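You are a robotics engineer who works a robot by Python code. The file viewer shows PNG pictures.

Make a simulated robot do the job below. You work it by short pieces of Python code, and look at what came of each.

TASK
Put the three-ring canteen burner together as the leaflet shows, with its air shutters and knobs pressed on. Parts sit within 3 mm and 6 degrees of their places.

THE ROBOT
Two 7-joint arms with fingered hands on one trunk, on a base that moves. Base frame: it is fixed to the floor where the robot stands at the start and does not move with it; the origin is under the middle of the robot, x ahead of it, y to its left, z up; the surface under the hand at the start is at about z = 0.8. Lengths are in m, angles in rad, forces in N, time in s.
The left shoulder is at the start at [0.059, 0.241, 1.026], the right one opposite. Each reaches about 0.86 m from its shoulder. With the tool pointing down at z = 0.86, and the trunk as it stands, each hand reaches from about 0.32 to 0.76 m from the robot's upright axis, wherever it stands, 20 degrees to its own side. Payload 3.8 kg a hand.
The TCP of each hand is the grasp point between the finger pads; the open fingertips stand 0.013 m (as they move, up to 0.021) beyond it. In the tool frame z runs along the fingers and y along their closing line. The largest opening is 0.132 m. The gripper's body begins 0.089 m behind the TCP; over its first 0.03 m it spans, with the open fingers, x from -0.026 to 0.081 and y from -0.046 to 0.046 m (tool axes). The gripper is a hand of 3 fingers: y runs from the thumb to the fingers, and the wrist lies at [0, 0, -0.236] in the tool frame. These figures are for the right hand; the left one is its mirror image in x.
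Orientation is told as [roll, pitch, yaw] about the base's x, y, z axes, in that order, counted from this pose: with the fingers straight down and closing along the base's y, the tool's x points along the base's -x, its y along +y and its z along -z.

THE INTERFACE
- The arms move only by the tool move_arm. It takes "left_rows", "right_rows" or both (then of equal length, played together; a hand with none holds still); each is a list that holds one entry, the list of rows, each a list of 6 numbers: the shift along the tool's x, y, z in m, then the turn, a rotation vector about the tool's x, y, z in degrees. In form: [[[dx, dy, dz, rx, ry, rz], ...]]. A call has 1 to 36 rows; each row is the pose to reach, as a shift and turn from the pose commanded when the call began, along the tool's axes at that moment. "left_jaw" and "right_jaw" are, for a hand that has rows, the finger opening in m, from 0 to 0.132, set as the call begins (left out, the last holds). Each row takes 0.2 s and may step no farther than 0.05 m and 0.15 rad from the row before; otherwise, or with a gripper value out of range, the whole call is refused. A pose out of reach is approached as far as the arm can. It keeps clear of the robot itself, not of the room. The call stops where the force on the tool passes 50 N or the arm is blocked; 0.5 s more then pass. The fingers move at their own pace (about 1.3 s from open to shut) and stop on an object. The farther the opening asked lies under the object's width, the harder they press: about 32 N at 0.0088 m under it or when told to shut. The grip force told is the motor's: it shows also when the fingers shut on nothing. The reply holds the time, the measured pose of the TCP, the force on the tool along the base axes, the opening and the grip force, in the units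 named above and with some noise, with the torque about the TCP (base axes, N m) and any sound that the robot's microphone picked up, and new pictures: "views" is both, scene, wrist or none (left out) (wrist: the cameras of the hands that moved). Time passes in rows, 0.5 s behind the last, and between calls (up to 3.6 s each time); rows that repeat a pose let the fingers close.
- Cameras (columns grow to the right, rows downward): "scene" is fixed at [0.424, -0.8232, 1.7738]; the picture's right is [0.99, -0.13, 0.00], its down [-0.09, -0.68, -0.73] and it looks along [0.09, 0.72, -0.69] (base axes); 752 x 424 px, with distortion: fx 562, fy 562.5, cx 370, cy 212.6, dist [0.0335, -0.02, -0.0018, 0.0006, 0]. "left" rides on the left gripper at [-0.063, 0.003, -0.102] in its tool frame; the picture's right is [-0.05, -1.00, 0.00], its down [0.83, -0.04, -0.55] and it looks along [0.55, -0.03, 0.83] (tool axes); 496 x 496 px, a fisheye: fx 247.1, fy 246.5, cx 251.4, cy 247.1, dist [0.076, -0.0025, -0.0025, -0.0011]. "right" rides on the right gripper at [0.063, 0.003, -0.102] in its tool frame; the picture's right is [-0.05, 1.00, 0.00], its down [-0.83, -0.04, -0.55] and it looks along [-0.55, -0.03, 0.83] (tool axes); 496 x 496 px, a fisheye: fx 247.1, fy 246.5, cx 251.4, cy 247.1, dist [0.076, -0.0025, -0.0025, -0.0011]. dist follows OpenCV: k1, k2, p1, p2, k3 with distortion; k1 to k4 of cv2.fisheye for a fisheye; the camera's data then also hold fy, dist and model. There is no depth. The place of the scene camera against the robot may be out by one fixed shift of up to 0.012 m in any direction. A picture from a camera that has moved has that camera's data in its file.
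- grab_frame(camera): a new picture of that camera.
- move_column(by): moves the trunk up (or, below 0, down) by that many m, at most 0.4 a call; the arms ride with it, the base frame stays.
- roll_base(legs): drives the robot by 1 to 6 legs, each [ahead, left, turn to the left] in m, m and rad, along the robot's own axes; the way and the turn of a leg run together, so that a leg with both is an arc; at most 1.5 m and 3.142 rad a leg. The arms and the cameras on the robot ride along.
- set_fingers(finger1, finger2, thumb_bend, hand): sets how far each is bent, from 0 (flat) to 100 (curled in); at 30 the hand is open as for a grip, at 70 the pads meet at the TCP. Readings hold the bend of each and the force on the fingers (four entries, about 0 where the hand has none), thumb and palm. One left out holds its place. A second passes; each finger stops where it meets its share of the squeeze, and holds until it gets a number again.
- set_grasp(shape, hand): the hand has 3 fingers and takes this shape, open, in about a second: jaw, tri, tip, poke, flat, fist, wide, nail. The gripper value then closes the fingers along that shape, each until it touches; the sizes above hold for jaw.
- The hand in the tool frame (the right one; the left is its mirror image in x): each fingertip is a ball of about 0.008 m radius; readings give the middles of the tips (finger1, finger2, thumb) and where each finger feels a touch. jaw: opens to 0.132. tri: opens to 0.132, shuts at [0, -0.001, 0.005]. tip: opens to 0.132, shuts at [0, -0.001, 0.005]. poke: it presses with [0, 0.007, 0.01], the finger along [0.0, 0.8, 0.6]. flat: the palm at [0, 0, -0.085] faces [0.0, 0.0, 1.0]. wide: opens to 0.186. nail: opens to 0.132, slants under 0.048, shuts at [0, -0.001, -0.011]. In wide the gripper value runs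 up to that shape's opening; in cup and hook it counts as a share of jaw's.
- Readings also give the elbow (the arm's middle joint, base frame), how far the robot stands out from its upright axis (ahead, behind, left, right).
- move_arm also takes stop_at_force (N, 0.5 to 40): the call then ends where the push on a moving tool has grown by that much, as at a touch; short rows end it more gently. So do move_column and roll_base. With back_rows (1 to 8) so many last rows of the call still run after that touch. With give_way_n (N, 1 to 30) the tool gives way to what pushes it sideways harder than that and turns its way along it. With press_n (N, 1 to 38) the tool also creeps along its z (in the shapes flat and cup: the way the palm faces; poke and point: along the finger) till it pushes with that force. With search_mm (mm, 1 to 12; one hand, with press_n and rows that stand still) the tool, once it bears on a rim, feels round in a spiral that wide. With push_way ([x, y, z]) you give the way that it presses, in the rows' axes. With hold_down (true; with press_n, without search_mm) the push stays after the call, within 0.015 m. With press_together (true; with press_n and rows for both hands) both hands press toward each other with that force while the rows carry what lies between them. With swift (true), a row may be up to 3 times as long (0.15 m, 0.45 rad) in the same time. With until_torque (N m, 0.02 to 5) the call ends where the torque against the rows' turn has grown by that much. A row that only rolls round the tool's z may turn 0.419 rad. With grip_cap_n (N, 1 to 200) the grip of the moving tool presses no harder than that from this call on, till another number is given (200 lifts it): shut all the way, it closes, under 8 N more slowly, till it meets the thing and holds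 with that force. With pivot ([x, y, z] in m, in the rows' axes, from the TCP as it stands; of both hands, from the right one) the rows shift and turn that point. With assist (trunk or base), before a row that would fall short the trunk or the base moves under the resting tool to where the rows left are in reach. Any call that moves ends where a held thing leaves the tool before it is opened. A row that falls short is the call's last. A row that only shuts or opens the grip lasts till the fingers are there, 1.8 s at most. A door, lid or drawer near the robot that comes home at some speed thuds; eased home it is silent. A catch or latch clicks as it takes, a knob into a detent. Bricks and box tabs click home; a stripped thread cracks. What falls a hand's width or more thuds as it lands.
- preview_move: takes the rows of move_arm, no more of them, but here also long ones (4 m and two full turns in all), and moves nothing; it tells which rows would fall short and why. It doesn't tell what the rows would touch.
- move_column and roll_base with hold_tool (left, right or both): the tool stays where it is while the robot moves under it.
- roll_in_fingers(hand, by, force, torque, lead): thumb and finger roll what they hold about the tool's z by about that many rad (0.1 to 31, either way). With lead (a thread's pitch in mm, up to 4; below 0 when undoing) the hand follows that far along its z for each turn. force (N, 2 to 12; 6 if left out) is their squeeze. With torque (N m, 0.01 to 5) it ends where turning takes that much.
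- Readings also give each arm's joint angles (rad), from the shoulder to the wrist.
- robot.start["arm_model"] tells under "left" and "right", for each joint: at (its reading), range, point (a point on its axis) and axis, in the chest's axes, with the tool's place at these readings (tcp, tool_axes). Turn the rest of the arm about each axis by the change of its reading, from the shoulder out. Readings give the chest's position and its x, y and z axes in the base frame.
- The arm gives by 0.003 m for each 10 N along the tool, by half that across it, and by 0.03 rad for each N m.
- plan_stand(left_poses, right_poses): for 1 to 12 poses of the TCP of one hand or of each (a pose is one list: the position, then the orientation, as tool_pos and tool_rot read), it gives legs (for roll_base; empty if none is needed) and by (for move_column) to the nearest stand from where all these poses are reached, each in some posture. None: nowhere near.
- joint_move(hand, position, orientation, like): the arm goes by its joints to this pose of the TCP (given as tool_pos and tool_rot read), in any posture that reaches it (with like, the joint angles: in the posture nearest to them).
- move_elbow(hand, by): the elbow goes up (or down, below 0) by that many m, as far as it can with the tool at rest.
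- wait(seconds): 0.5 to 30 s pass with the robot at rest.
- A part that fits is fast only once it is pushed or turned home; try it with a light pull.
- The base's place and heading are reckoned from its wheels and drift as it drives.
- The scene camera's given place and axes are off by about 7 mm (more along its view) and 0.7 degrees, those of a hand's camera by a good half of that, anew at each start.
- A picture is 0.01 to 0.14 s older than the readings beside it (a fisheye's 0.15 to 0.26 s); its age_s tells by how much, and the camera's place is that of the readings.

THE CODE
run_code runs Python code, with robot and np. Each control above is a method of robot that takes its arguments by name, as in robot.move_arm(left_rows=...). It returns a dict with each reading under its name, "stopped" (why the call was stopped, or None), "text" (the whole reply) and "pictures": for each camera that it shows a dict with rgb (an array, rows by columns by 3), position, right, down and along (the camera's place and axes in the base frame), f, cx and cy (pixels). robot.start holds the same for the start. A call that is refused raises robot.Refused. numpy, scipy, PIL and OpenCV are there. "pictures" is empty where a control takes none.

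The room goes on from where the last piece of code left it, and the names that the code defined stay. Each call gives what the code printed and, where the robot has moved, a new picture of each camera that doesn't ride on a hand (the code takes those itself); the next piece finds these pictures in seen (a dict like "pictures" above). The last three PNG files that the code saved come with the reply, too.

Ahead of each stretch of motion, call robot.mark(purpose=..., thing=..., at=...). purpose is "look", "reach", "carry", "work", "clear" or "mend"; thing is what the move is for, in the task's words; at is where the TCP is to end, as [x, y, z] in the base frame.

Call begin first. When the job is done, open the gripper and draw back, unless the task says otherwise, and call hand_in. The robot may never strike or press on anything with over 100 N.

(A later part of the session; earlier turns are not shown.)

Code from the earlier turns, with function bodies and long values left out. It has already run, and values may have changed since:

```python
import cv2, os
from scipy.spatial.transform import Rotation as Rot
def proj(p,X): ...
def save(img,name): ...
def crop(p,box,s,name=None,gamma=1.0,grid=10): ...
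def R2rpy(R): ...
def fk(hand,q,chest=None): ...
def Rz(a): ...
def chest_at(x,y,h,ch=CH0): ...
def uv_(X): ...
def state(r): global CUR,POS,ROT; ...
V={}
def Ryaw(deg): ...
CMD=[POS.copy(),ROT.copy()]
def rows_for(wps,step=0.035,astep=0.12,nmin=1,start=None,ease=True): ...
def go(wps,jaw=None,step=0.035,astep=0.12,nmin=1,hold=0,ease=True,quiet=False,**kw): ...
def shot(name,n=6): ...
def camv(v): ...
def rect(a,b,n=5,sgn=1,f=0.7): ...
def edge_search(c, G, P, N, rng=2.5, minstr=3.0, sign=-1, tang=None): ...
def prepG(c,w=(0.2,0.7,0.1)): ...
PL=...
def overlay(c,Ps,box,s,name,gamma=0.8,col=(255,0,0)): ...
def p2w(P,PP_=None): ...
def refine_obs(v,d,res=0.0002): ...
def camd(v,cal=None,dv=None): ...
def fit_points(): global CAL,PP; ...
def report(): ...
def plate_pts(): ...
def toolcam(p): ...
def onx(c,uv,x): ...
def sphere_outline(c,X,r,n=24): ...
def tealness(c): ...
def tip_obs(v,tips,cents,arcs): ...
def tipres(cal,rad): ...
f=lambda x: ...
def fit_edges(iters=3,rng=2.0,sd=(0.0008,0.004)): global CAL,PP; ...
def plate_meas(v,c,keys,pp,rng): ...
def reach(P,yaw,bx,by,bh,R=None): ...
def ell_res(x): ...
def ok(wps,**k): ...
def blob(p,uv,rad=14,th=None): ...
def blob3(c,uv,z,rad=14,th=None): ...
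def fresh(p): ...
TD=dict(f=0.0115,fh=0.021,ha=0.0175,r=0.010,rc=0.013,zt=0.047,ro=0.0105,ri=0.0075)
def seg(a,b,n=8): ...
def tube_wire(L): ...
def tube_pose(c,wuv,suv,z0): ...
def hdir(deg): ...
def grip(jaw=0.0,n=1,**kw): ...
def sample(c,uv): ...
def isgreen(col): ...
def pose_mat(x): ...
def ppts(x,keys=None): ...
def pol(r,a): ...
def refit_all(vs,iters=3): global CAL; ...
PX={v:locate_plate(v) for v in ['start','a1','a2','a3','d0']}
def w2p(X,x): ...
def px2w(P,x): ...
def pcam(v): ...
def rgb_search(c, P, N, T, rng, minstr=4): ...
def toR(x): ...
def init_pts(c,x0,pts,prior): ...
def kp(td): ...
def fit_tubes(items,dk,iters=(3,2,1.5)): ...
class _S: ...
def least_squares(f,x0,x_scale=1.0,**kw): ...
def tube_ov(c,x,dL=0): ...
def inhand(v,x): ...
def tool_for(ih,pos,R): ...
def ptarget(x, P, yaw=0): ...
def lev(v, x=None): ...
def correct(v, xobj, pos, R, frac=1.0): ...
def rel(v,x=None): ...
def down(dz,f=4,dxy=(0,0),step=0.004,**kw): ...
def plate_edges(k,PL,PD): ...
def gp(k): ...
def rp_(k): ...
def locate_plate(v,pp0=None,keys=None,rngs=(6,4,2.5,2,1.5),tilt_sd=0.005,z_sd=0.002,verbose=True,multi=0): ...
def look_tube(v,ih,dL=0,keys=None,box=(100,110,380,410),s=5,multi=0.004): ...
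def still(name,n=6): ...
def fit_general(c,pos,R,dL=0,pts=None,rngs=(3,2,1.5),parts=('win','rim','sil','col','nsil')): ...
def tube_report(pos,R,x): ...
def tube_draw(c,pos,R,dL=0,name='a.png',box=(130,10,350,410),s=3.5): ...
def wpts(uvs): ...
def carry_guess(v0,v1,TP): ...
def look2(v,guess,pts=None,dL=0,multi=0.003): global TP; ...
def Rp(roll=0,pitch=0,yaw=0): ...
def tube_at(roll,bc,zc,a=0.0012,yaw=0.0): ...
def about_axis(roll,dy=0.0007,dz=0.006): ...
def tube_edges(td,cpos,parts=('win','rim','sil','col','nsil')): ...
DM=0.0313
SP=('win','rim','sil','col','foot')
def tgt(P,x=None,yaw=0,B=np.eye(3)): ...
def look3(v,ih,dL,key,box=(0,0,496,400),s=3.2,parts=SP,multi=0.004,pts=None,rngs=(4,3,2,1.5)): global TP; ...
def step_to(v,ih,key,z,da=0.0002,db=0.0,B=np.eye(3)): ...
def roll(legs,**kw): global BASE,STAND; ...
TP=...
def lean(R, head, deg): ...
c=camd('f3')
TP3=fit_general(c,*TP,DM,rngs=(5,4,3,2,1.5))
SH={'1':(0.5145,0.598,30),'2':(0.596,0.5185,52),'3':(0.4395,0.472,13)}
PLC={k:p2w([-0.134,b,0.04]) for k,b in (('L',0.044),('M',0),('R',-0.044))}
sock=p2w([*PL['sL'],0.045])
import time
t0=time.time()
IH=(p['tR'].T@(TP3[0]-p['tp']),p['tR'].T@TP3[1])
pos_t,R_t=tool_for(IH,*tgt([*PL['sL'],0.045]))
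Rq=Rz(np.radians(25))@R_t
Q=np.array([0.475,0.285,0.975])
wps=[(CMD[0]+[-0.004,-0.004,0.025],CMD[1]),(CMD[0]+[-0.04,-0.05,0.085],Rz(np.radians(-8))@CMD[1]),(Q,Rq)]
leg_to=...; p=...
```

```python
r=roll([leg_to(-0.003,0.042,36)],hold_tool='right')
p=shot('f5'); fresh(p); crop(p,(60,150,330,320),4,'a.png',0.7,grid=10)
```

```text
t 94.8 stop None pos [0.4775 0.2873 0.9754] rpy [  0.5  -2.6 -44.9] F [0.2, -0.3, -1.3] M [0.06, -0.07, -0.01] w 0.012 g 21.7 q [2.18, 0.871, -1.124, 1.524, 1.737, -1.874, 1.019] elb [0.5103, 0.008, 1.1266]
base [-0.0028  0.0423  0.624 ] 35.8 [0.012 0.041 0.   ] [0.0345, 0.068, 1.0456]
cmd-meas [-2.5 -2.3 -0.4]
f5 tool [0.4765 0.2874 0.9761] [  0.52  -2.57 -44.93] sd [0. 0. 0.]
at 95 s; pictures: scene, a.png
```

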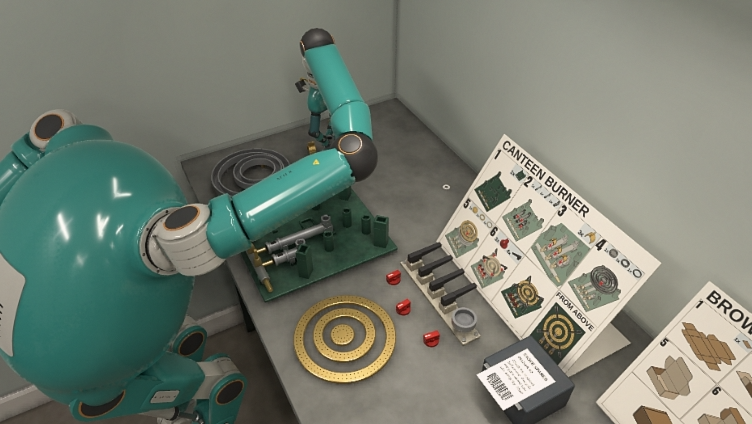

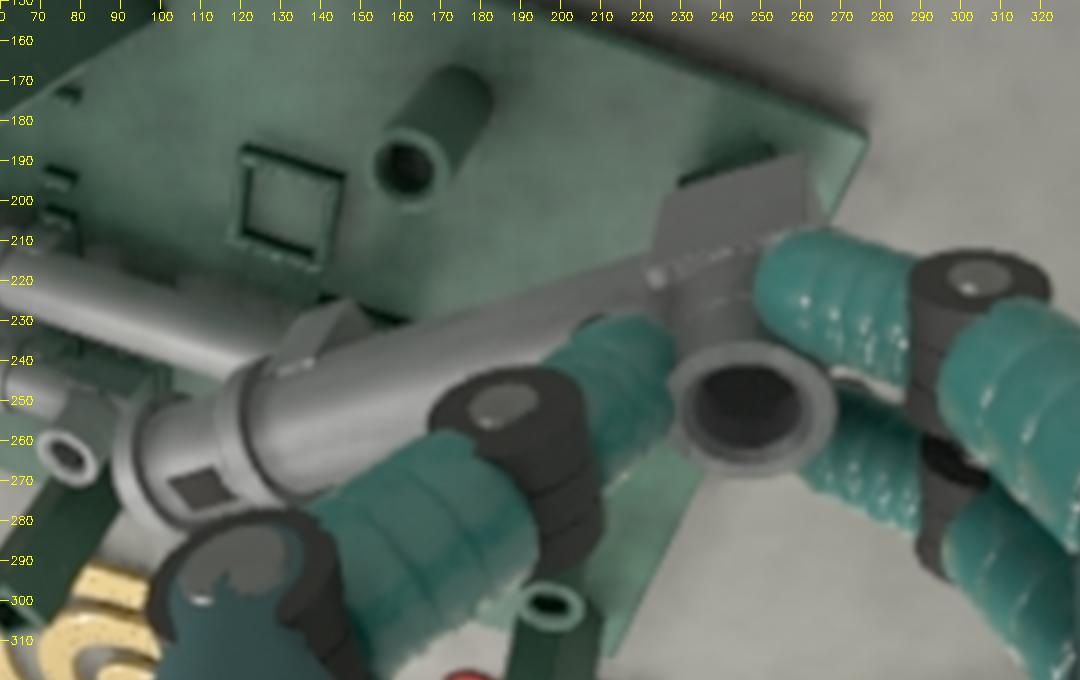

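```python
Lm=TD['L']-DM
pts=[([-Lm,0,TD['ha']+TD['r']],(110.5,272.3)),([0,0,TD['zt']],(247.5,252)),([-0.012,0.012,0],(225.5,200)),([0.012,0.012,0],(262,188)),([-0.012,0.012,0.024],(222,218))]
IH5=look3('f5',IH,DM,'sL',box=(0,100,400,400),s=3,multi=0.008,pts=pts)
print(IH5[0],np.degrees(Rot.from_matrix(IH[1].T@IH5[1]).as_rotvec()))
pos_t,R_t=step_to('f5',IH5,'sL',0.03); print(pos_t,np.degrees(R2rpy(R_t)))
```

```text
plate f5 [0.4474 0.1301 0.8128] [19.68 -0.    0.13] n 127 mad 0.18 score 462.0
mad 0.19 91
foot off mm [114.9  93.5 120.9] saddle [ 54.3  41.8 118.4] yaw,pitch,roll [40.5 -1.9 -0.9]
[-0.00038021  0.00232362  0.0425382 ] [-0.47846165 -1.8755507  15.40601753]
[0.40190055 0.16299439 0.88542556] [ -1.42001364  -2.25083939 -85.28352332]
at 95 s; pictures: a.png
```

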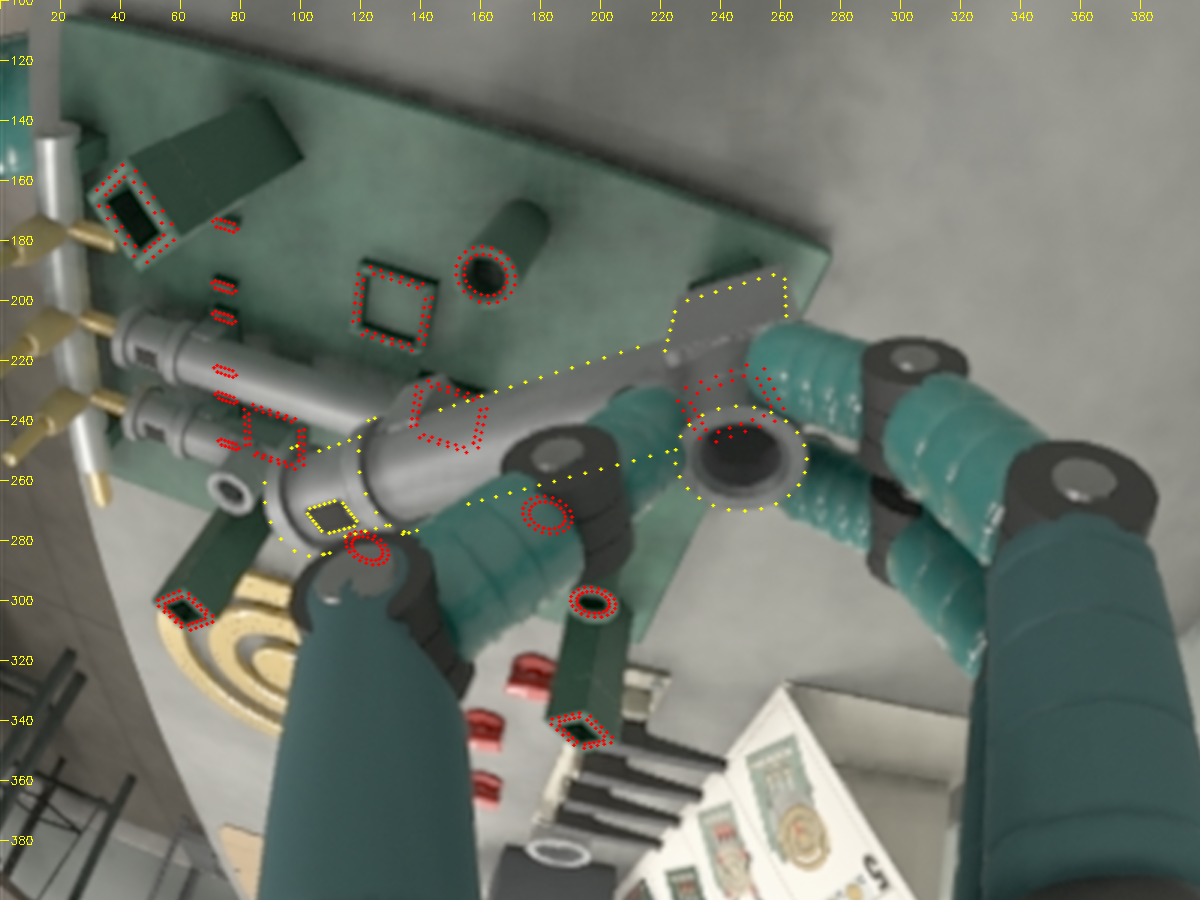

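```python
w1=step_to('f5',IH5,'sL',0.075,da=0.008,db=0.004); w2=step_to('f5',IH5,'sL',0.030,da=0.0015)
wps=[w1,w2]
if ok(wps,step=0.028):
    go(wps,step=0.028)
    p=still('f6'); IH6=look3('f6',IH5,DM,'sL',box=(0,80,400,380),s=3,multi=0.004)
    print(IH6[0],np.degrees(Rot.from_matrix(IH5[1].T@IH6[1]).as_rotvec()))
```

```text
t 96.9 stop None pos [0.4033 0.1633 0.8851] rpy [ -1.6  -2.3 -85.3] F [0.3, -0.7, -1.6] M [0.01, -0.02, -0.01] w 0.0116 g 22.1 q [2.121, 1.218, -1.314, 2.183, 1.854, -1.562, 1.99] elb [0.5256, -0.1004, 1.1257]
  > right joints allow a turn about the tool's z of: [1.047, -5.061]
  err mm [ 0.2 -0.1 -0.3] deg [-0.11  0.18 -0.04]
F [0.2, 0.0, -0.6] M [0.04, -0.04, 0.05] w 0.0115 g 22.1
f6 tool [0.4024 0.1636 0.8857] [ -1.58  -2.43 -85.28] sd [0. 0. 0.]
plate f6 [0.4498 0.1289 0.8143] [19.6   0.12 -0.06] n 138 mad 0.35 score 404.0
mad 0.31 97
foot off mm [-0.4  4.3 29.9] saddle [-80.1   2.7  30.5] yaw,pitch,roll [1.2 0.4 1.3]
[0.00180763 0.00239266 0.04132143] [1.50801025 0.1293707  1.09597934]
at 97 s; pictures: scene, a.png
```

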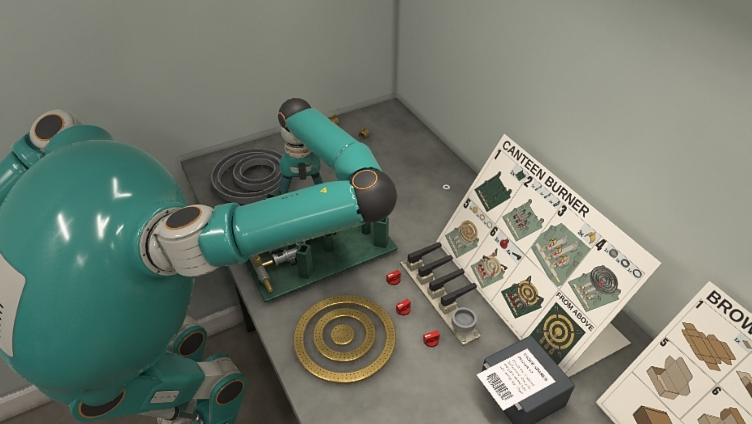

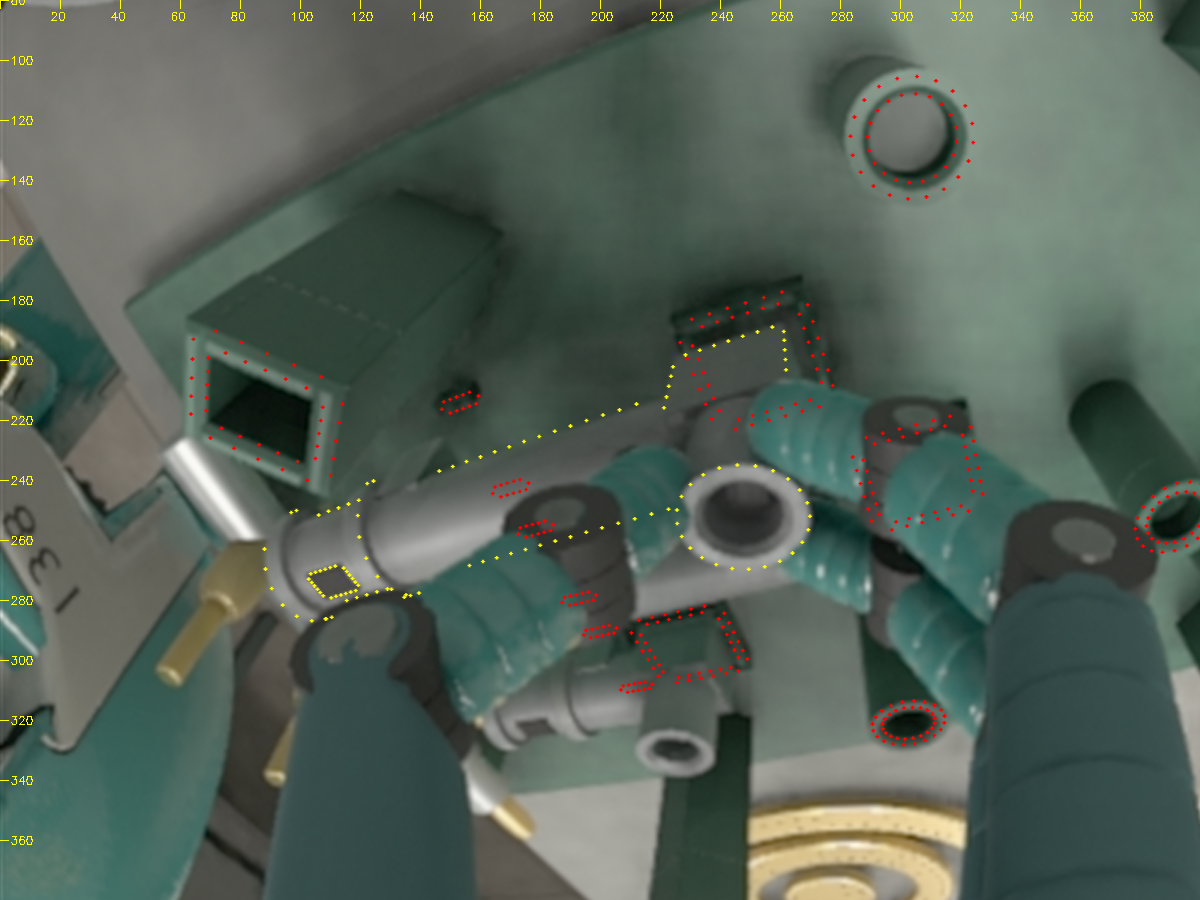

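```python
print(CUR['right_touch'],CUR['right_fingertips'])
for ih in (IH,IH5,IH6): print((ih[0]+ih[1]@[0,0,0.0375])*1000)
def fit_con(v,ih,dL,xn,parts=SP,rngs=(3,2,1.5)):
    p=V[v]; c=camd(v); td=dict(TD,L=TD['L']-dL); pos=p['tp']+p['tR']@ih[0]; R=p['tR']@ih[1]
    ap=lambda d:(pos+d[:3],Rot.from_rotvec(d[3:]).as_matrix()@R); d=np.zeros(6)
    for rng in rngs:
        p_,R_=ap(d); P,N,T=tube_edges(td,(c['position']-p_)@R_,parts); q,n,st,k=rgb_search(c,P@R_.T+p_,N@R_.T,T@R_.T,rng)
        def f(d):
            p_,R_=ap(d); nx=(p['tR'].T@(p_+R_@[0,0,0.0375]-p['tp']))[0]
            return np.r_[np.sum((proj(c,P[k]@R_.T+p_)-q[k])*n[k],1),[(nx-xn)*1000]*10]
        s=least_squares(f,d,loss='soft_l1',f_scale=0.4,x_scale=0.001); d=s.x
    p_,R_=ap(d); print('mad',np.median(abs(s.fun)).round(2)); return (p['tR'].T@(p_-p['tp']),p['tR'].T@R_)
def rep(v,ih,key,dL):
    p=V[v]; x=PX[v]; TP=(p['tp']+p['tR']@ih[0],p['tR']@ih[1]); e=Rot.from_matrix(toR(x).T@TP[1]).as_euler('ZYX',degrees=True)
    print('foot off mm',((w2p(TP[0],x)-[*PL[key],0])*1000).round(1),'saddle',((w2p(TP[0]+TP[1]@[-0.111+dL,0,0],x)-[*PL[key],0])*1000).round(1),'yaw,pitch,roll',e.round(1))
IH6c=fit_con('f6',IH6,DM,0.0003); rep('f6',IH6c,'sL',DM); print(IH6c[0])
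```

```text
[[0.0079, 0.008, 0.0065], [-0.0075, 0.0114, 0.0051], [-0.0014, -0.0064, 0.0039]] [[0.0119, 0.0119, 0.0044], [-0.0118, 0.0141, 0.0047], [0.0003, -0.013, 0.0031]]
[-0.80608944  1.63024804  5.10615371]
[-1.8530004   1.39503663  5.0786387 ]
[-0.5921893   1.8107489   3.90282332]
mad 0.23
foot off mm [ 0.2  4.9 31. ] saddle [-79.5   3.   31. ] yaw,pitch,roll [1.4 0.  1.2]
[0.00251038 0.00273235 0.04023652]
at 97 s; pictures: none, as the robot has not moved
```

```python
IH6c=fit_con('f6',IH6,DM,-0.001); rep('f6',IH6c,'sL',DM)
def rel(v,w):
    # turn a target pose measured in view v into a command (removes the arm's standing error)
    p=V[v]; return (CMD[0]+w[0]-p['tp'], w[1]@p['tR'].T@CMD[1])
w=rel('f6',step_to('f6',IH6c,'sL',0.0145,da=0.0006))
print(w[0]-CMD[0])
go([w],step=0.008,stop_at_force=4)
p=still('f7'); IH7=look3('f7',IH6c,DM,'sL',box=(60,140,340,340),s=4,multi=0.003)
IH7c=fit_con('f7',IH7,DM,-0.001); rep('f7',IH7c,'sL',DM)
```

```text
mad 0.28
foot off mm [-0.7  4.1 29.4] saddle [-80.4   2.6  30.2] yaw,pitch,roll [1.1 0.6 1.4]
[ 0.0018465  -0.00241832 -0.01491106]
t 98.5 stop None pos [0.4044 0.1601 0.8694] rpy [ -0.6  -3.7 -86.4] F [0.2, 0.1, -1.0] M [0.04, -0.05, 0.01] w 0.0115 g 22.1 q [2.103, 1.203, -1.337, 2.189, 1.812, -1.562, 2.021] elb [0.5283, -0.0995, 1.1168]
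  > right joints allow a turn about the tool's z of: [1.047, -5.061]
  err mm [-0.6 -0.9 -1.1] deg [-0.16  0.12 -0.03]
F [0.1, 0.1, -1.2] M [0.02, -0.07, 0.02] w 0.0115 g 21.8
f7 tool [0.4052 0.1609 0.8702] [ -0.55  -3.62 -86.47] sd [0. 0. 0.]
plate f7 [0.4499 0.1289 0.8137] [19.82  0.15 -0.03] n 138 mad 0.31 score 420.0
mad 0.3 99
foot off mm [ 1.9 -0.  15.3] saddle [-77.8   0.1  14.8] yaw,pitch,roll [-0.1 -0.4 -0.2]
mad 0.26
foot off mm [ 1.6 -0.4 14.7] saddle [-78.1  -0.   14.5] yaw,pitch,roll [-0.3 -0.2 -0.2]
at 99 s; pictures: scene, a.png
```

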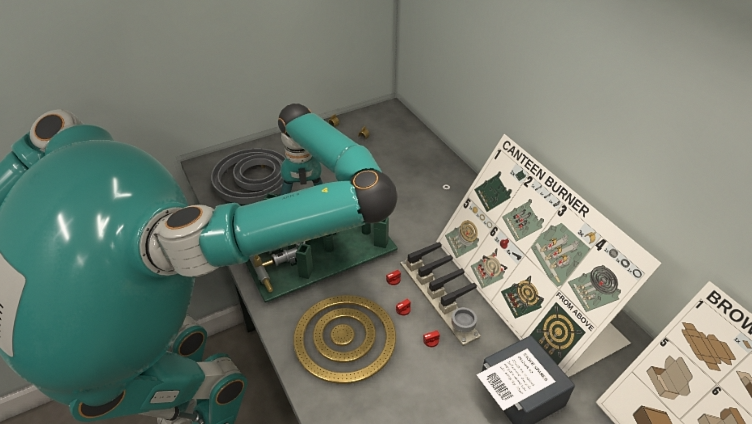

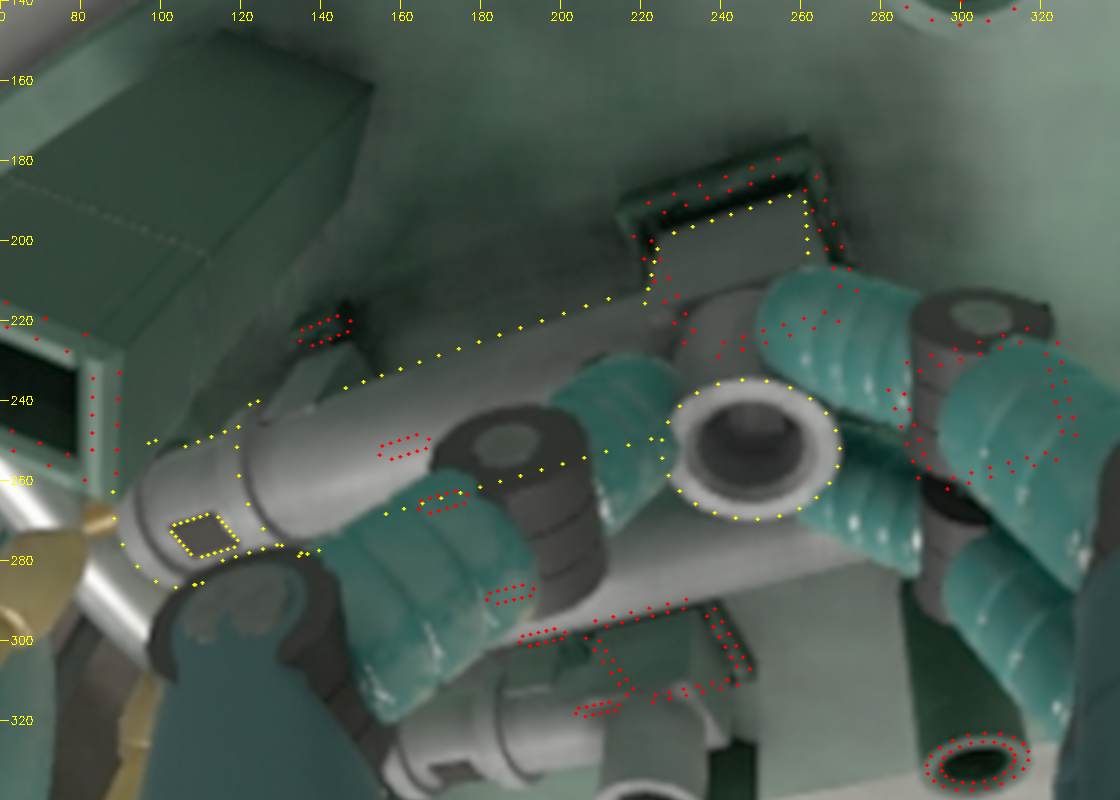

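```python
w1=rel('f7',step_to('f7',IH7c,'sL',0.0115,da=0.0004)); w2=rel('f7',step_to('f7',IH7c,'sL',0.003,da=0.0004))
print(w1[0]-CMD[0],w2[0]-CMD[0])
go([w1,w2],step=0.004,ease=False,stop_at_force=4)
p=still('f8'); IH8=look3('f8',IH7c,DM,'sL',box=(60,140,340,340),s=4,multi=0.003)
IH8c=fit_con('f8',IH8,DM,-0.001); rep('f8',IH8c,'sL',DM)
```

```text
[-1.05859597e-03  4.90419325e-05 -3.18873541e-03] [-1.05454222e-03  7.07670254e-05 -1.16887067e-02]
t 100.3 stop stopped in row 3 (right hand): the force on the tool changed by as much as was asked; the commanded pose now lies on the row's line, as far along as the tool got pos [0.4037 0.161  0.8623] rpy [ -0.6  -3.7 -86.4] F [-1.1, 0.1, 0.0] M [0.02, -0.06, -0.01] w 0.0116 g 22.0 q [2.084, 1.199, -1.344, 2.197, 1.791, -1.55, 2.026] elb [0.5299, -0.0966, 1.1138]
  > right joints allow a turn about the tool's z of: [1.047, -5.061]
  > stopped in row 3 (right hand): the force on the tool changed by as much as was asked; the commanded pose now lies on the row's line, as far along as the tool got
F [0.3, 2.2, 0.4] M [0.01, -0.05, 0.02] w 0.0116 g 22.2
f8 tool [0.4036 0.1603 0.8625] [ -0.59  -3.58 -86.39] sd [0. 0. 0.]
plate f8 [0.4489 0.129  0.8146] [19.86  0.13  0.05] n 140 mad 0.43 score 407.0
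mad 0.3 97
foot off mm [0.8 0.2 6.3] saddle [-78.9   0.    6.1] yaw,pitch,roll [ 0.1 -0.2  0.9]
mad 0.22
foot off mm [ 0.5 -0.6  5.9] saddle [-79.2  -0.4   5.9] yaw,pitch,roll [-0.2 -0.   0.2]
at 101 s; pictures: scene, a.png
```

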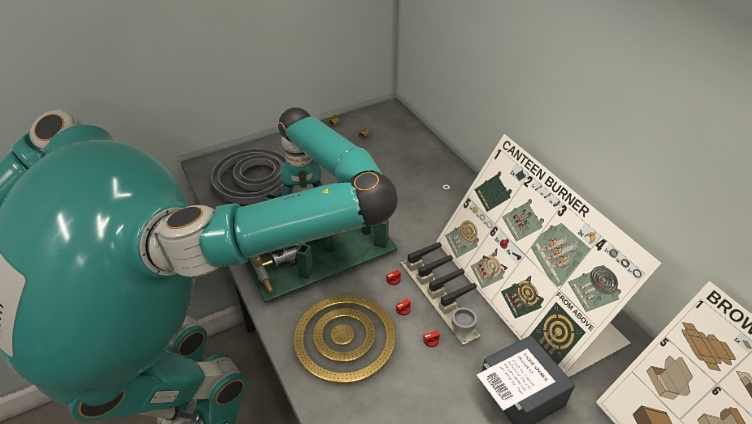

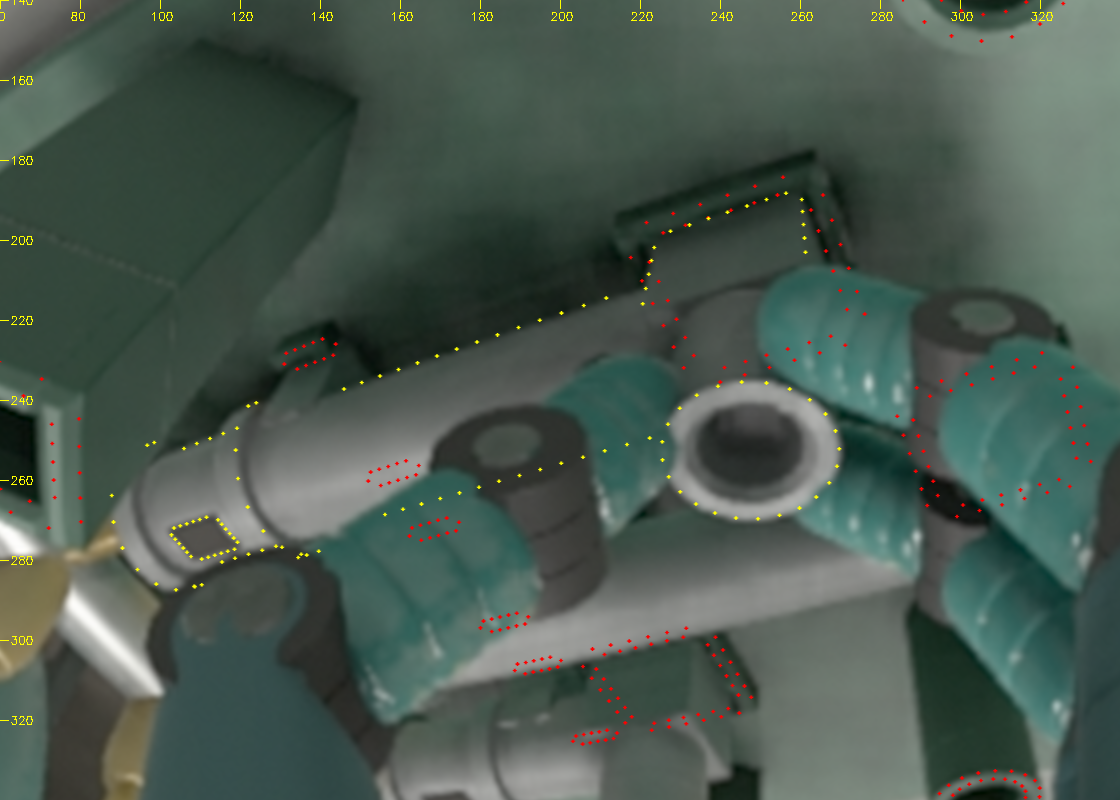

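```python
down(0.003,f=5,step=0.003)
p=shot('f9'); IH9=look3('f9',IH8c,DM,'sL',box=(60,140,340,340),s=4,multi=0.003)
IH9c=fit_con('f9',IH9,DM,-0.001); rep('f9',IH9c,'sL',DM)
```

```text
t 102.0 stop stopped in row 2 (right hand): the force on the tool changed by as much as was asked; the commanded pose now lies on the row's line, as far along as the tool got pos [0.4035 0.161  0.8622] rpy [ -0.5  -3.7 -86.5] F [0.5, 0.1, 1.5] M [0.03, -0.03, -0.01] w 0.0116 g 21.6 q [2.084, 1.199, -1.344, 2.197, 1.791, -1.552, 2.026] elb [0.5267, -0.0937, 1.1154]
  > right joints allow a turn about the tool's z of: [1.047, -5.061]
  > stopped in row 2 (right hand): the force on the tool changed by as much as was asked; the commanded pose now lies on the row's line, as far along as the tool got
f9 tool [0.4035 0.1606 0.8623] [ -0.59  -3.66 -86.4 ] sd [0. 0. 0.]
plate f9 [0.4488 0.129  0.8145] [19.83  0.11  0.05] n 134 mad 0.43 score 397.0
mad 0.26 97
foot off mm [ 0.4 -0.8  5.7] saddle [-79.3  -0.6   5.8] yaw,pitch,roll [-0.2  0.1 -0.2]
mad 0.21
foot off mm [ 0.6 -0.6  5.9] saddle [-79.1  -0.5   5.9] yaw,pitch,roll [-0.1 -0.  -0.2]
at 102 s; pictures: scene, a.png
```

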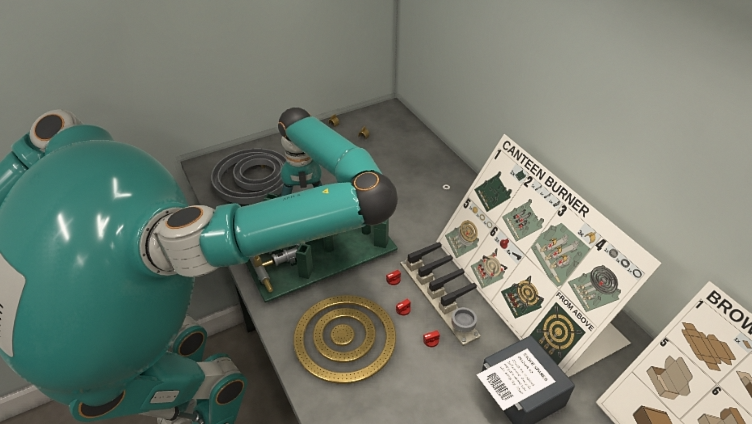

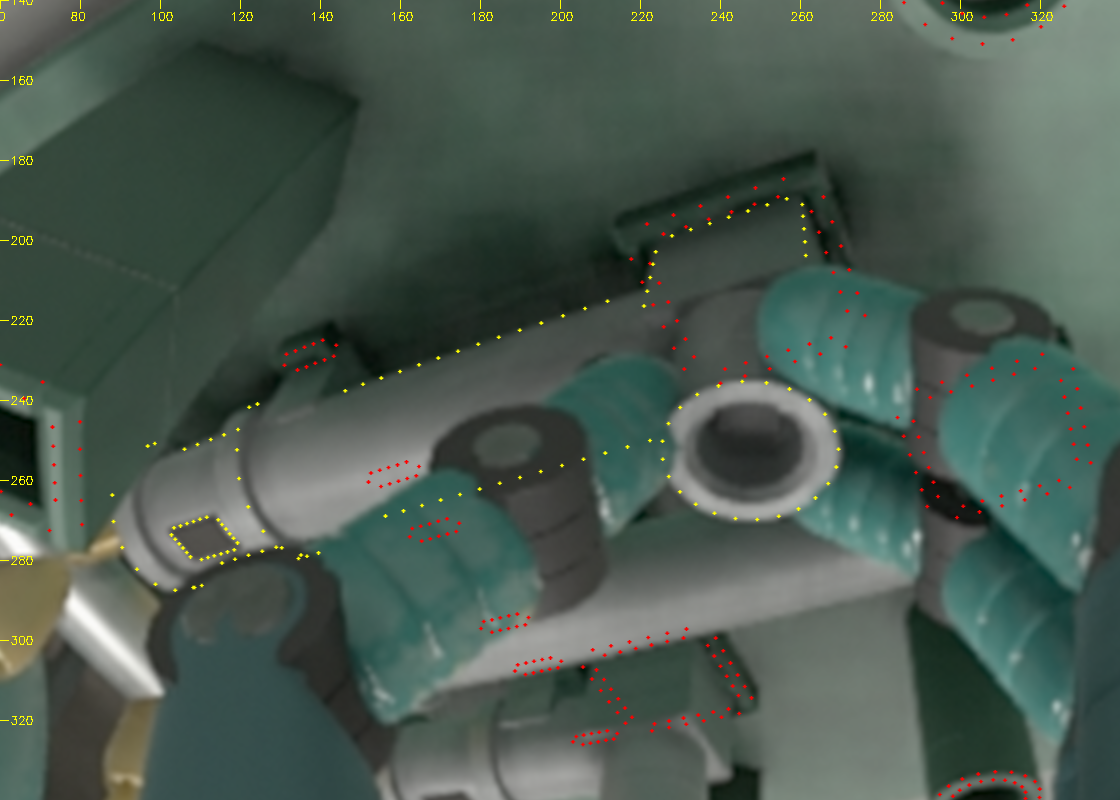

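```python
print(list(V.keys()))
tiles=[]
for k,(x,y,hd) in SH.items():
    row=[]
    for v in V:
        c=camd(v); X=np.array([x,y,0.817]); d=X-c['position']; 
        if d@c['along']<0.2*np.linalg.norm(d): continue
        u=proj(c,X)
        if not(8<u[0]<488 and 8<u[1]<488 and np.hypot(u[0]-251,u[1]-247)<290): continue
        row.append((np.linalg.norm(d),v,u))
    row.sort(key=lambda t:t[0]); print(k,[(v,round(d,3)) for d,v,u in row[:12]])
    ims=[]
    for d,v,u in row[:6]:
        h=0.03/d*300; o=crop(camd(v),(u[0]-h,u[1]-h,u[0]+h,u[1]+h),125/h,None,0.7,grid=0); o=cv2.resize(o,(250,250)); cv2.putText(o,k+':'+v,(5,15),0,0.5,(255,0,0),1); ims.append(o)
    while len(ims)<6: ims.append(np.zeros((250,250,3),np.uint8))
    tiles.append(np.hstack(ims))
save(np.vstack(tiles),'a.png')
```

```text
['start', 'a1', 'a2', 'a3', 'a4', 'b1', 'b2', 'c0', 'c1', 'c2', 'd0', 'd1', 'd2', 'd3', 'd4', 'd5', 'd6', 'd7', 'd8', 'd9', 'd10', 'd11', 'd12', 'd13', 'd14', 'd15', 'd16', 'e0', 'e1', 'e2', 'e3', 'e4', 'e5', 'f0', 'f1', 'f2', 'f3', 'f4', 'f5', 'f6', 'f7', 'f8', 'f9']
1 [('f3', np.float64(0.162)), ('f2', np.float64(0.163)), ('c2', np.float64(0.189)), ('f1', np.float64(0.199)), ('c1', np.float64(0.218)), ('e1', np.float64(0.273)), ('e0', np.float64(0.29)), ('c0', np.float64(0.321)), ('b1', np.float64(0.322)), ('b2', np.float64(0.322)), ('a4', np.float64(0.323)), ('a3', np.float64(0.424))]
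2 [('f3', np.float64(0.132)), ('f2', np.float64(0.133)), ('c2', np.float64(0.151)), ('f1', np.float64(0.173)), ('c1', np.float64(0.187)), ('c0', np.float64(0.262)), ('b1', np.float64(0.263)), ('b2', np.float64(0.263)), ('a4', np.float64(0.264)), ('e1', np.float64(0.284)), ('e0', np.float64(0.302)), ('f4', np.float64(0.354))]
3 [('c2', np.float64(0.139)), ('e1', np.float64(0.164)), ('c1', np.float64(0.18)), ('e0', np.float64(0.191)), ('c0', np.float64(0.253)), ('b1', np.float64(0.254)), ('b2', np.float64(0.254)), ('a4', np.float64(0.255)), ('a3', np.float64(0.339)), ('f0', np.float64(0.397)), ('d9', np.float64(0.431)), ('d13', np.float64(0.433))]
at 102 s; pictures: a.png
```

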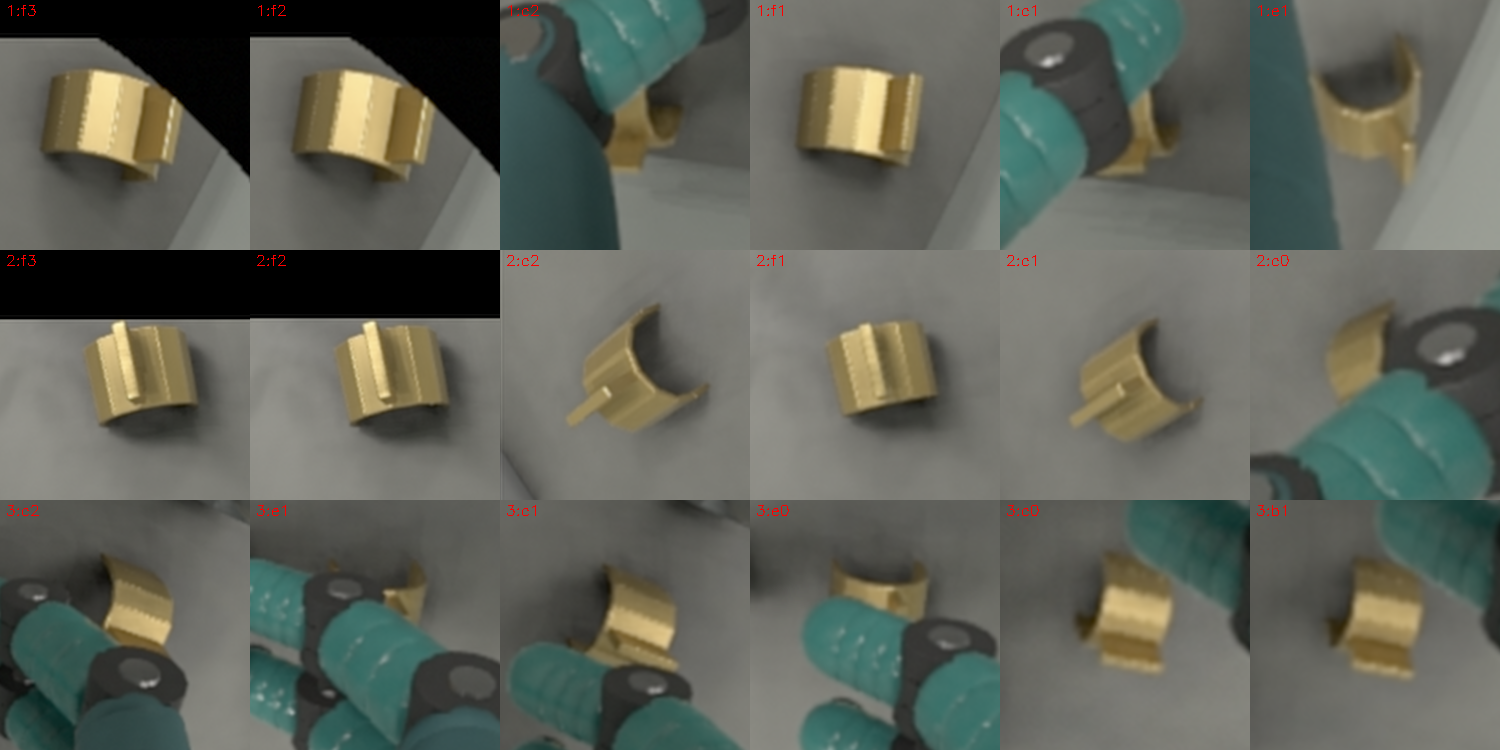

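```python
def zoom(v,X,half,size=700,gamma=0.7,name=None,Ps=None,grid=5):
    c=camd(v) if isinstance(v,str) else v; u=proj(c,np.array(X,float)); d=np.linalg.norm(np.array(X)-c['position']); h=int(np.ceil(half/d*(c['f']*1.1)))
    box=(int(u[0])-h,int(u[1])-h,int(u[0])+h,int(u[1])+h); s=size/(2*h)
    o=crop(c,box,s,None,gamma,grid=grid if s>7 else (10 if s>3.5 else 20))
    if Ps is not None:
        cols=[(255,0,0),(0,255,255),(255,0,255),(0,0,255)]
        if not isinstance(Ps,list): Ps=[Ps]
        for j,P in enumerate(Ps):
            for q in (proj(c,P)-box[:2])*s:
                if np.isfinite(q).all() and abs(q).max()<5000: cv2.circle(o,(int(round(q[0]*4)),int(round(q[1]*4))),5,cols[j%4],-1,cv2.LINE_AA,2)
    o=cv2.resize(o,(size,size))
    if isinstance(v,str): cv2.putText(o,v,(size-50,size-10),0,0.6,(255,0,0),1)
    if name: save(o,name)
    return o
X=[0.596,0.5185,0.817]
save(np.vstack([np.hstack([zoom('c2',X,0.026,650),zoom('c1',X,0.026,650)]),np.hstack([zoom('f1',X,0.026,650),zoom('f2',X,0.026,650)])]),'a.png')
```

```text
at 102 s; pictures: a.png
```

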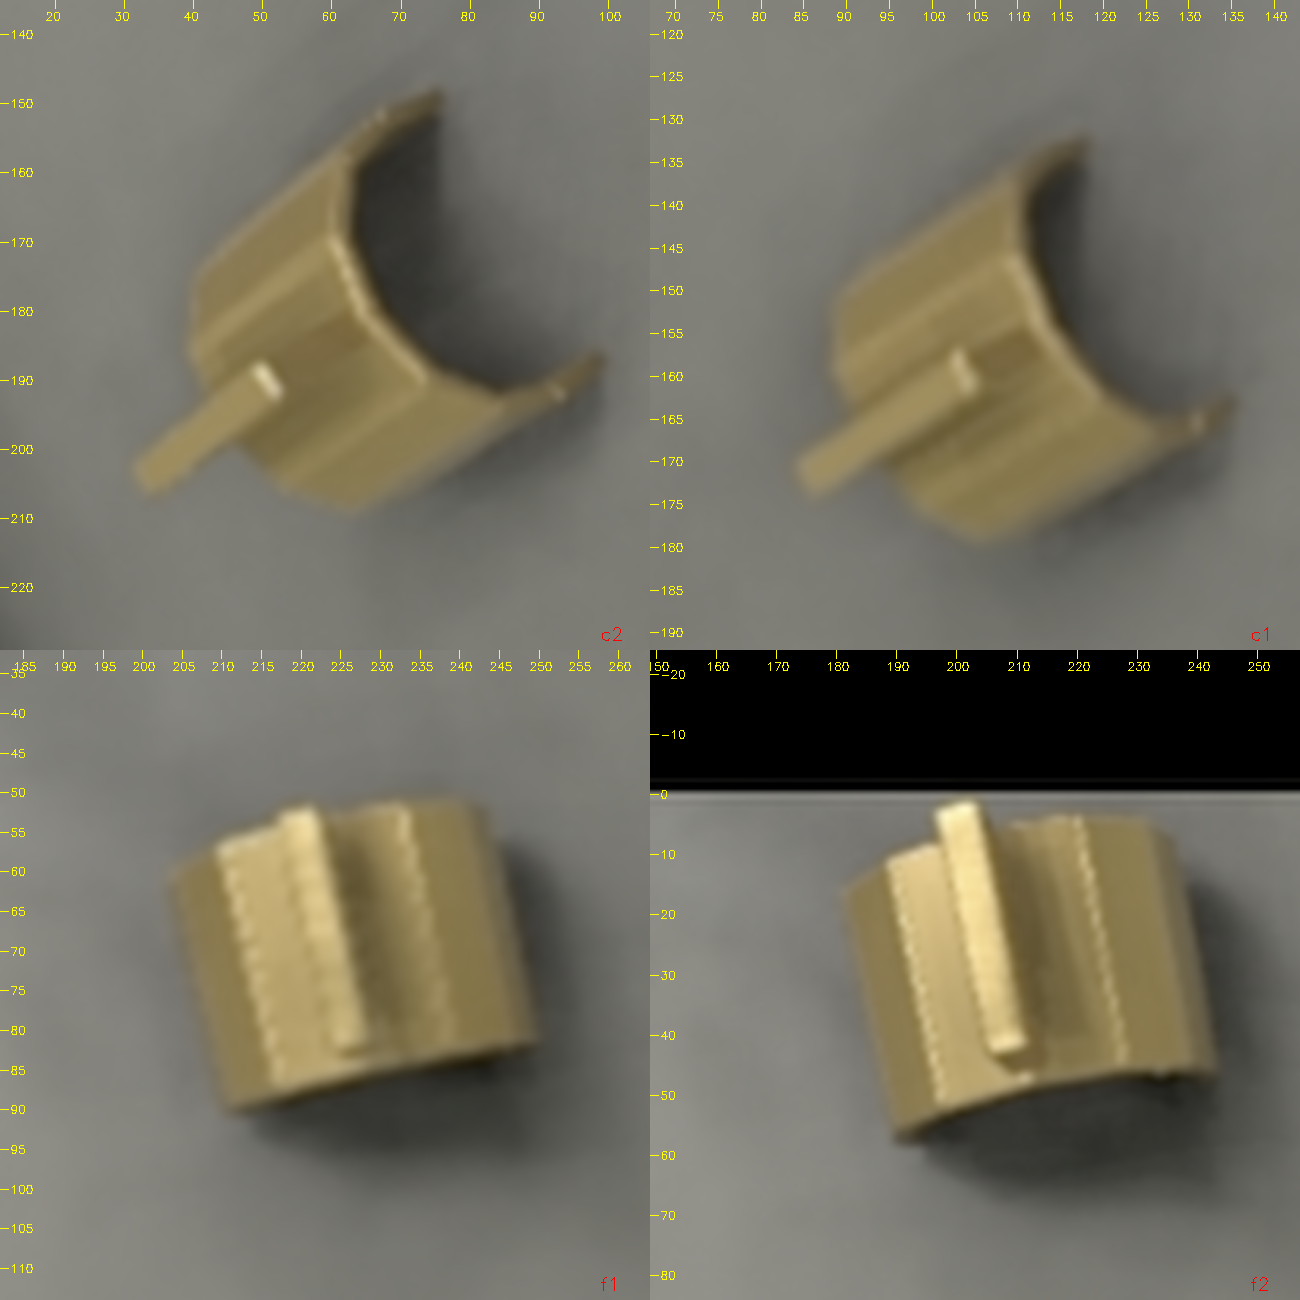

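```python
from scipy.ndimage import gaussian_filter, map_coordinates
SD=dict(ro=0.0138,t=0.0018,l=0.019,h=0.008,y4=0.0135,z4=-0.003,y5=0.014,ft=0.003,fl=0.016,fz=0.022)
def sh_prisms(d):
    # origin on the clip's axis; x along it, z up; legs end at z=-h
    out=[(d['ro']*np.sin(a),d['ro']*np.cos(a)) for a in np.radians([15,45,75])]+[(d['y4'],d['z4']),(d['y5'],-d['h'])]
    ri=d['ro']-d['t']
    inn=[(ri*np.sin(a),ri*np.cos(a)) for a in np.radians([15,45,75])]+[(d['y4']-d['t'],d['z4']),(d['y5']-d['t'],-d['h'])]
    out=[(-y,z) for y,z in out[::-1]]+out; inn=[(-y,z) for y,z in inn[::-1]]+inn
    pr=[]
    for i in range(len(out)-1):
        pr.append(np.array([[s*d['l']/2,y,z] for s in(-1,1) for y,z in (out[i],out[i+1],inn[i+1],inn[i])]))
    pr.append(np.array([[s*d['fl']/2,e*d['ft']/2,z] for s in(-1,1) for e in(-1,1) for z in (d['ro']-0.001,d['fz'])]))
    return pr
def render(c,prs,box,ss=6):
    W,H=(box[2]-box[0])*ss,(box[3]-box[1])*ss; im=np.zeros((H,W),np.uint8)
    n=[len(p) for p in prs]; U=(proj(c,np.vstack(prs))-box[:2]+0.5)*ss-0.5
    for u in np.split(U,np.cumsum(n)[:-1]):
        cv2.fillConvexPoly(im,cv2.convexHull(np.round(u*16).astype(np.int32)),255,cv2.LINE_8,4)
    return cv2.resize(im.astype(np.float32)/255,(W//ss,H//ss),interpolation=cv2.INTER_AREA)
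def brass(c,box):
    I=c['rgb'][box[1]:box[3],box[0]:box[2]].astype(np.float32); s=(I[...,0]-I[...,2])/(I[...,0]+8)
    grn=(I[...,1]-I[...,0])/(I[...,1]+8)
    return np.clip((s-0.08)/0.26,0,1),grn
def box_for(c,X,half):
    u=proj(c,np.array(X,float)); h=int(np.ceil(half/np.linalg.norm(np.array(X)-c['position'])*c['f']*1.15))
    return np.array([max(0,int(u[0])-h),max(0,int(u[1])-h),min(496,int(u[0])+h),min(496,int(u[1])+h)])
obs=[('c2','2'),('c1','2'),('f1','2'),('f2','2'),('f1','1'),('f2','1'),('c0','3'),('f4','2')]
O=[]
for v,k in obs:
    c=camd(v); X=[*SH[k][:2],0.815]; b=box_for(c,X,0.03); m,grn=brass(c,b)
    w=1-cv2.dilate((grn>0.1).astype(np.uint8),np.ones((5,5),np.uint8)); O.append((c,b,m,w,k))
keys=['ro','l','h','y4','y5','ft','fl','fz']
def res(x,sig):
    d=dict(SD,**dict(zip(keys,x[:len(keys)]))); pr=sh_prisms(d); r=[]; y=x[len(keys):]
    for i,(c,b,m,w,k) in enumerate(O):
        pos=np.array([y[3+2*i],y[4+2*i],0.8025+d['h']]); R=Rz(y[int(k)-1]*50)
        r.append((gaussian_filter((render(c,[p@R.T+pos for p in pr],b)-m)*w,sig)).ravel())
    return np.concatenate(r)
x0=np.r_[[SD[k] for k in keys],np.radians([30,52,13])/50,np.ravel([SH[k][:2] for v,k in obs])]
def gn(f,x,eps,it=6,lam=1e-3):
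    for i in range(it):
        r=f(x); J=np.array([(f(x+eps*e)-f(x-eps*e))/(2) for e in np.eye(len(x))]).T
        A=J.T@J; x=x-eps*np.linalg.solve(A+lam*np.trace(A)/len(x)*np.eye(len(x)),J.T@r)
    return x
x=gn(lambda x:res(x,2.5),x0,0.0003,5,0.03); x=gn(lambda x:res(x,1.0),x,0.0002,5,0.01)
print(dict(zip(keys,(x[:len(keys)]*1000).round(1))),np.degrees(x[len(keys):len(keys)+3]*50)); y=x[len(keys):]
for i,o in enumerate(obs): print(o,y[3+2*i:5+2*i].round(4))
SD.update(dict(zip(keys,x[:len(keys)])))
def wire(prs,n=5):
    P=[]
    from itertools import combinations
    for p in prs:
        P.append(p)
    return np.vstack(P)
ims=[zoom(v,[*SH[k][:2],0.817],0.026,380,Ps=wire(sh_prisms(SD))@Rz(y[int(k)-1]*50).T+[y[3+2*i],y[4+2*i],0.8025+SD['h']],grid=0) for i,(v,k) in enumerate(obs)]
save(np.vstack([np.hstack(ims[:4]),np.hstack(ims[4:])]),'a.png')
```

```text
{'ro': np.float64(13.6), 'l': np.float64(21.7), 'h': np.float64(6.2), 'y4': np.float64(12.8), 'y5': np.float64(13.9), 'ft': np.float64(3.8), 'fl': np.float64(17.5), 'fz': np.float64(25.1)} [37.78281194 50.12228549 12.21997587]
('c2', '2') [0.5952 0.52  ]
('c1', '2') [0.5946 0.5219]
('f1', '2') [0.5937 0.5181]
('f2', '2') [0.5937 0.5205]
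('f1', '1') [0.513  0.5965]
('f2', '1') [0.5138 0.5985]
('c0', '3') [0.4396 0.4716]
('f4', '2') [0.5935 0.514 ]
at 102 s; pictures: a.png
```

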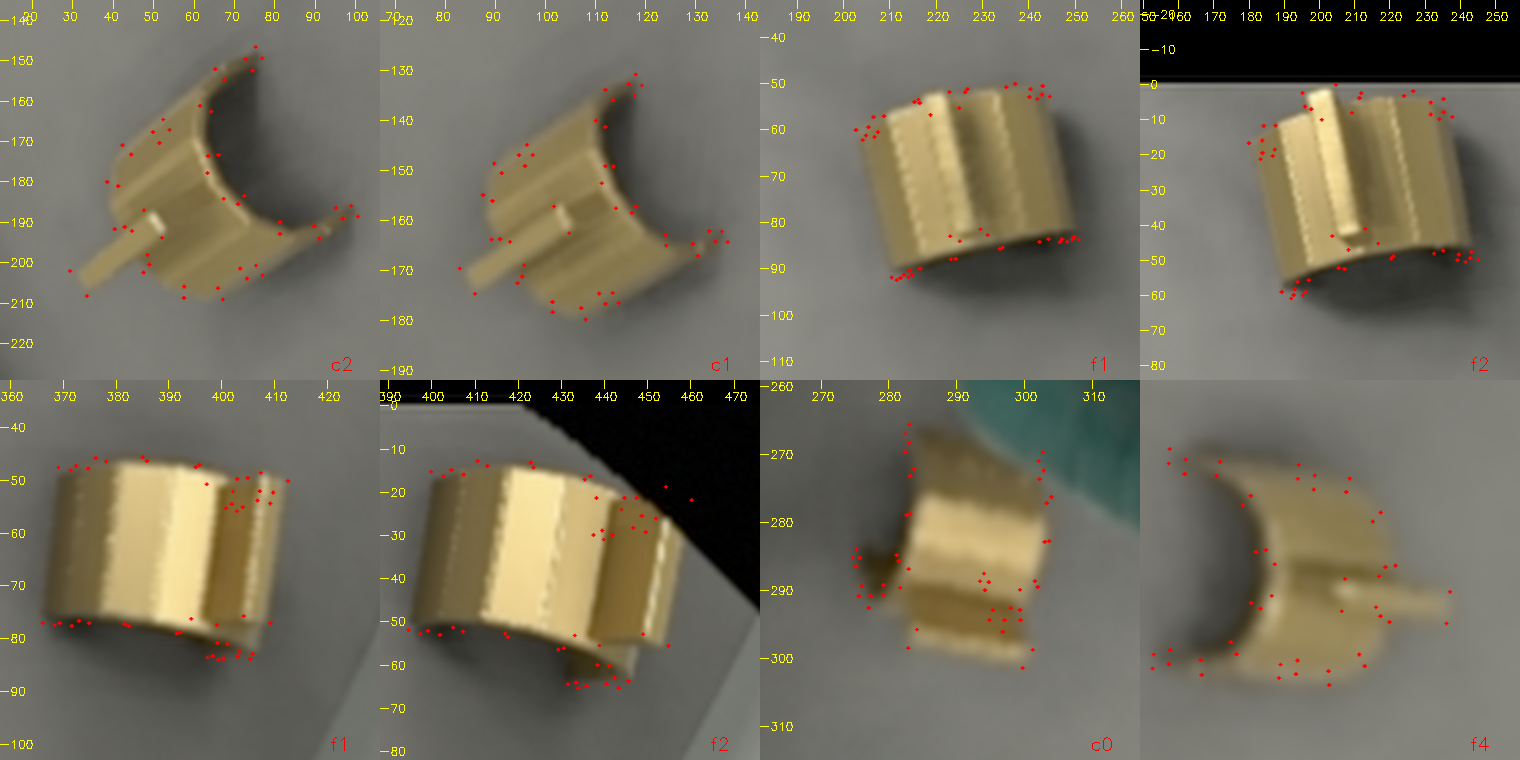

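```python
SD.update(ro=0.0132,l=0.0203,h=0.0065,y4=0.0125,y5=0.0135,ft=0.003,fl=0.0162,fz=0.0243)
SH={'1':(0.5134,0.5975,37.8),'2':(0.594,0.520,50.1),'3':(0.4396,0.4716,12.2)}
def pv(wps,**k):
    r=robot.preview_move(right_rows=[rows_for(wps,**k)]); print(r['text'].split('\n')[0][:600])
P3=np.array([0.4396,0.4716+0.003,0.834])
pv([(CMD[0]+[0,0,0.08],CMD[1]),(P3+[0,0,0.05],Ryaw(12.2)),(P3,Ryaw(12.2))],step=0.045)
x=PX['f9']
for b in (0.044,0,-0.044):
    Pp=px2w([-0.134,b,0.045],x)
    pv([(CMD[0]+[0,0,0.08],CMD[1]),(Pp+[0,0,0.06],Ryaw(19.8)),(Pp,Ryaw(19.8))],step=0.045)
```

```text
every row is in reach
every row is in reach
right hand would fall short: row 17, 18, 19, 20, 21 (row 17: joint 4, 6 at its end (1 is at the shoulder); short by 0.003 m and 0.052 rad; another posture of the arm reaches the last pose; with assist the robot looks for a place from which the rows are in reach)
right hand would fall short: row 15, 16, 17, 18, 19, 20, 21 (row 15: joint 4, 6 at its end (1 is at the shoulder); short by 0.005 m and 0.052 rad; the last pose is in reach with the trunk moved by -0.1 m; with assist the robot looks for a place from which the rows are in reach)
at 102 s; pictures: scene
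```

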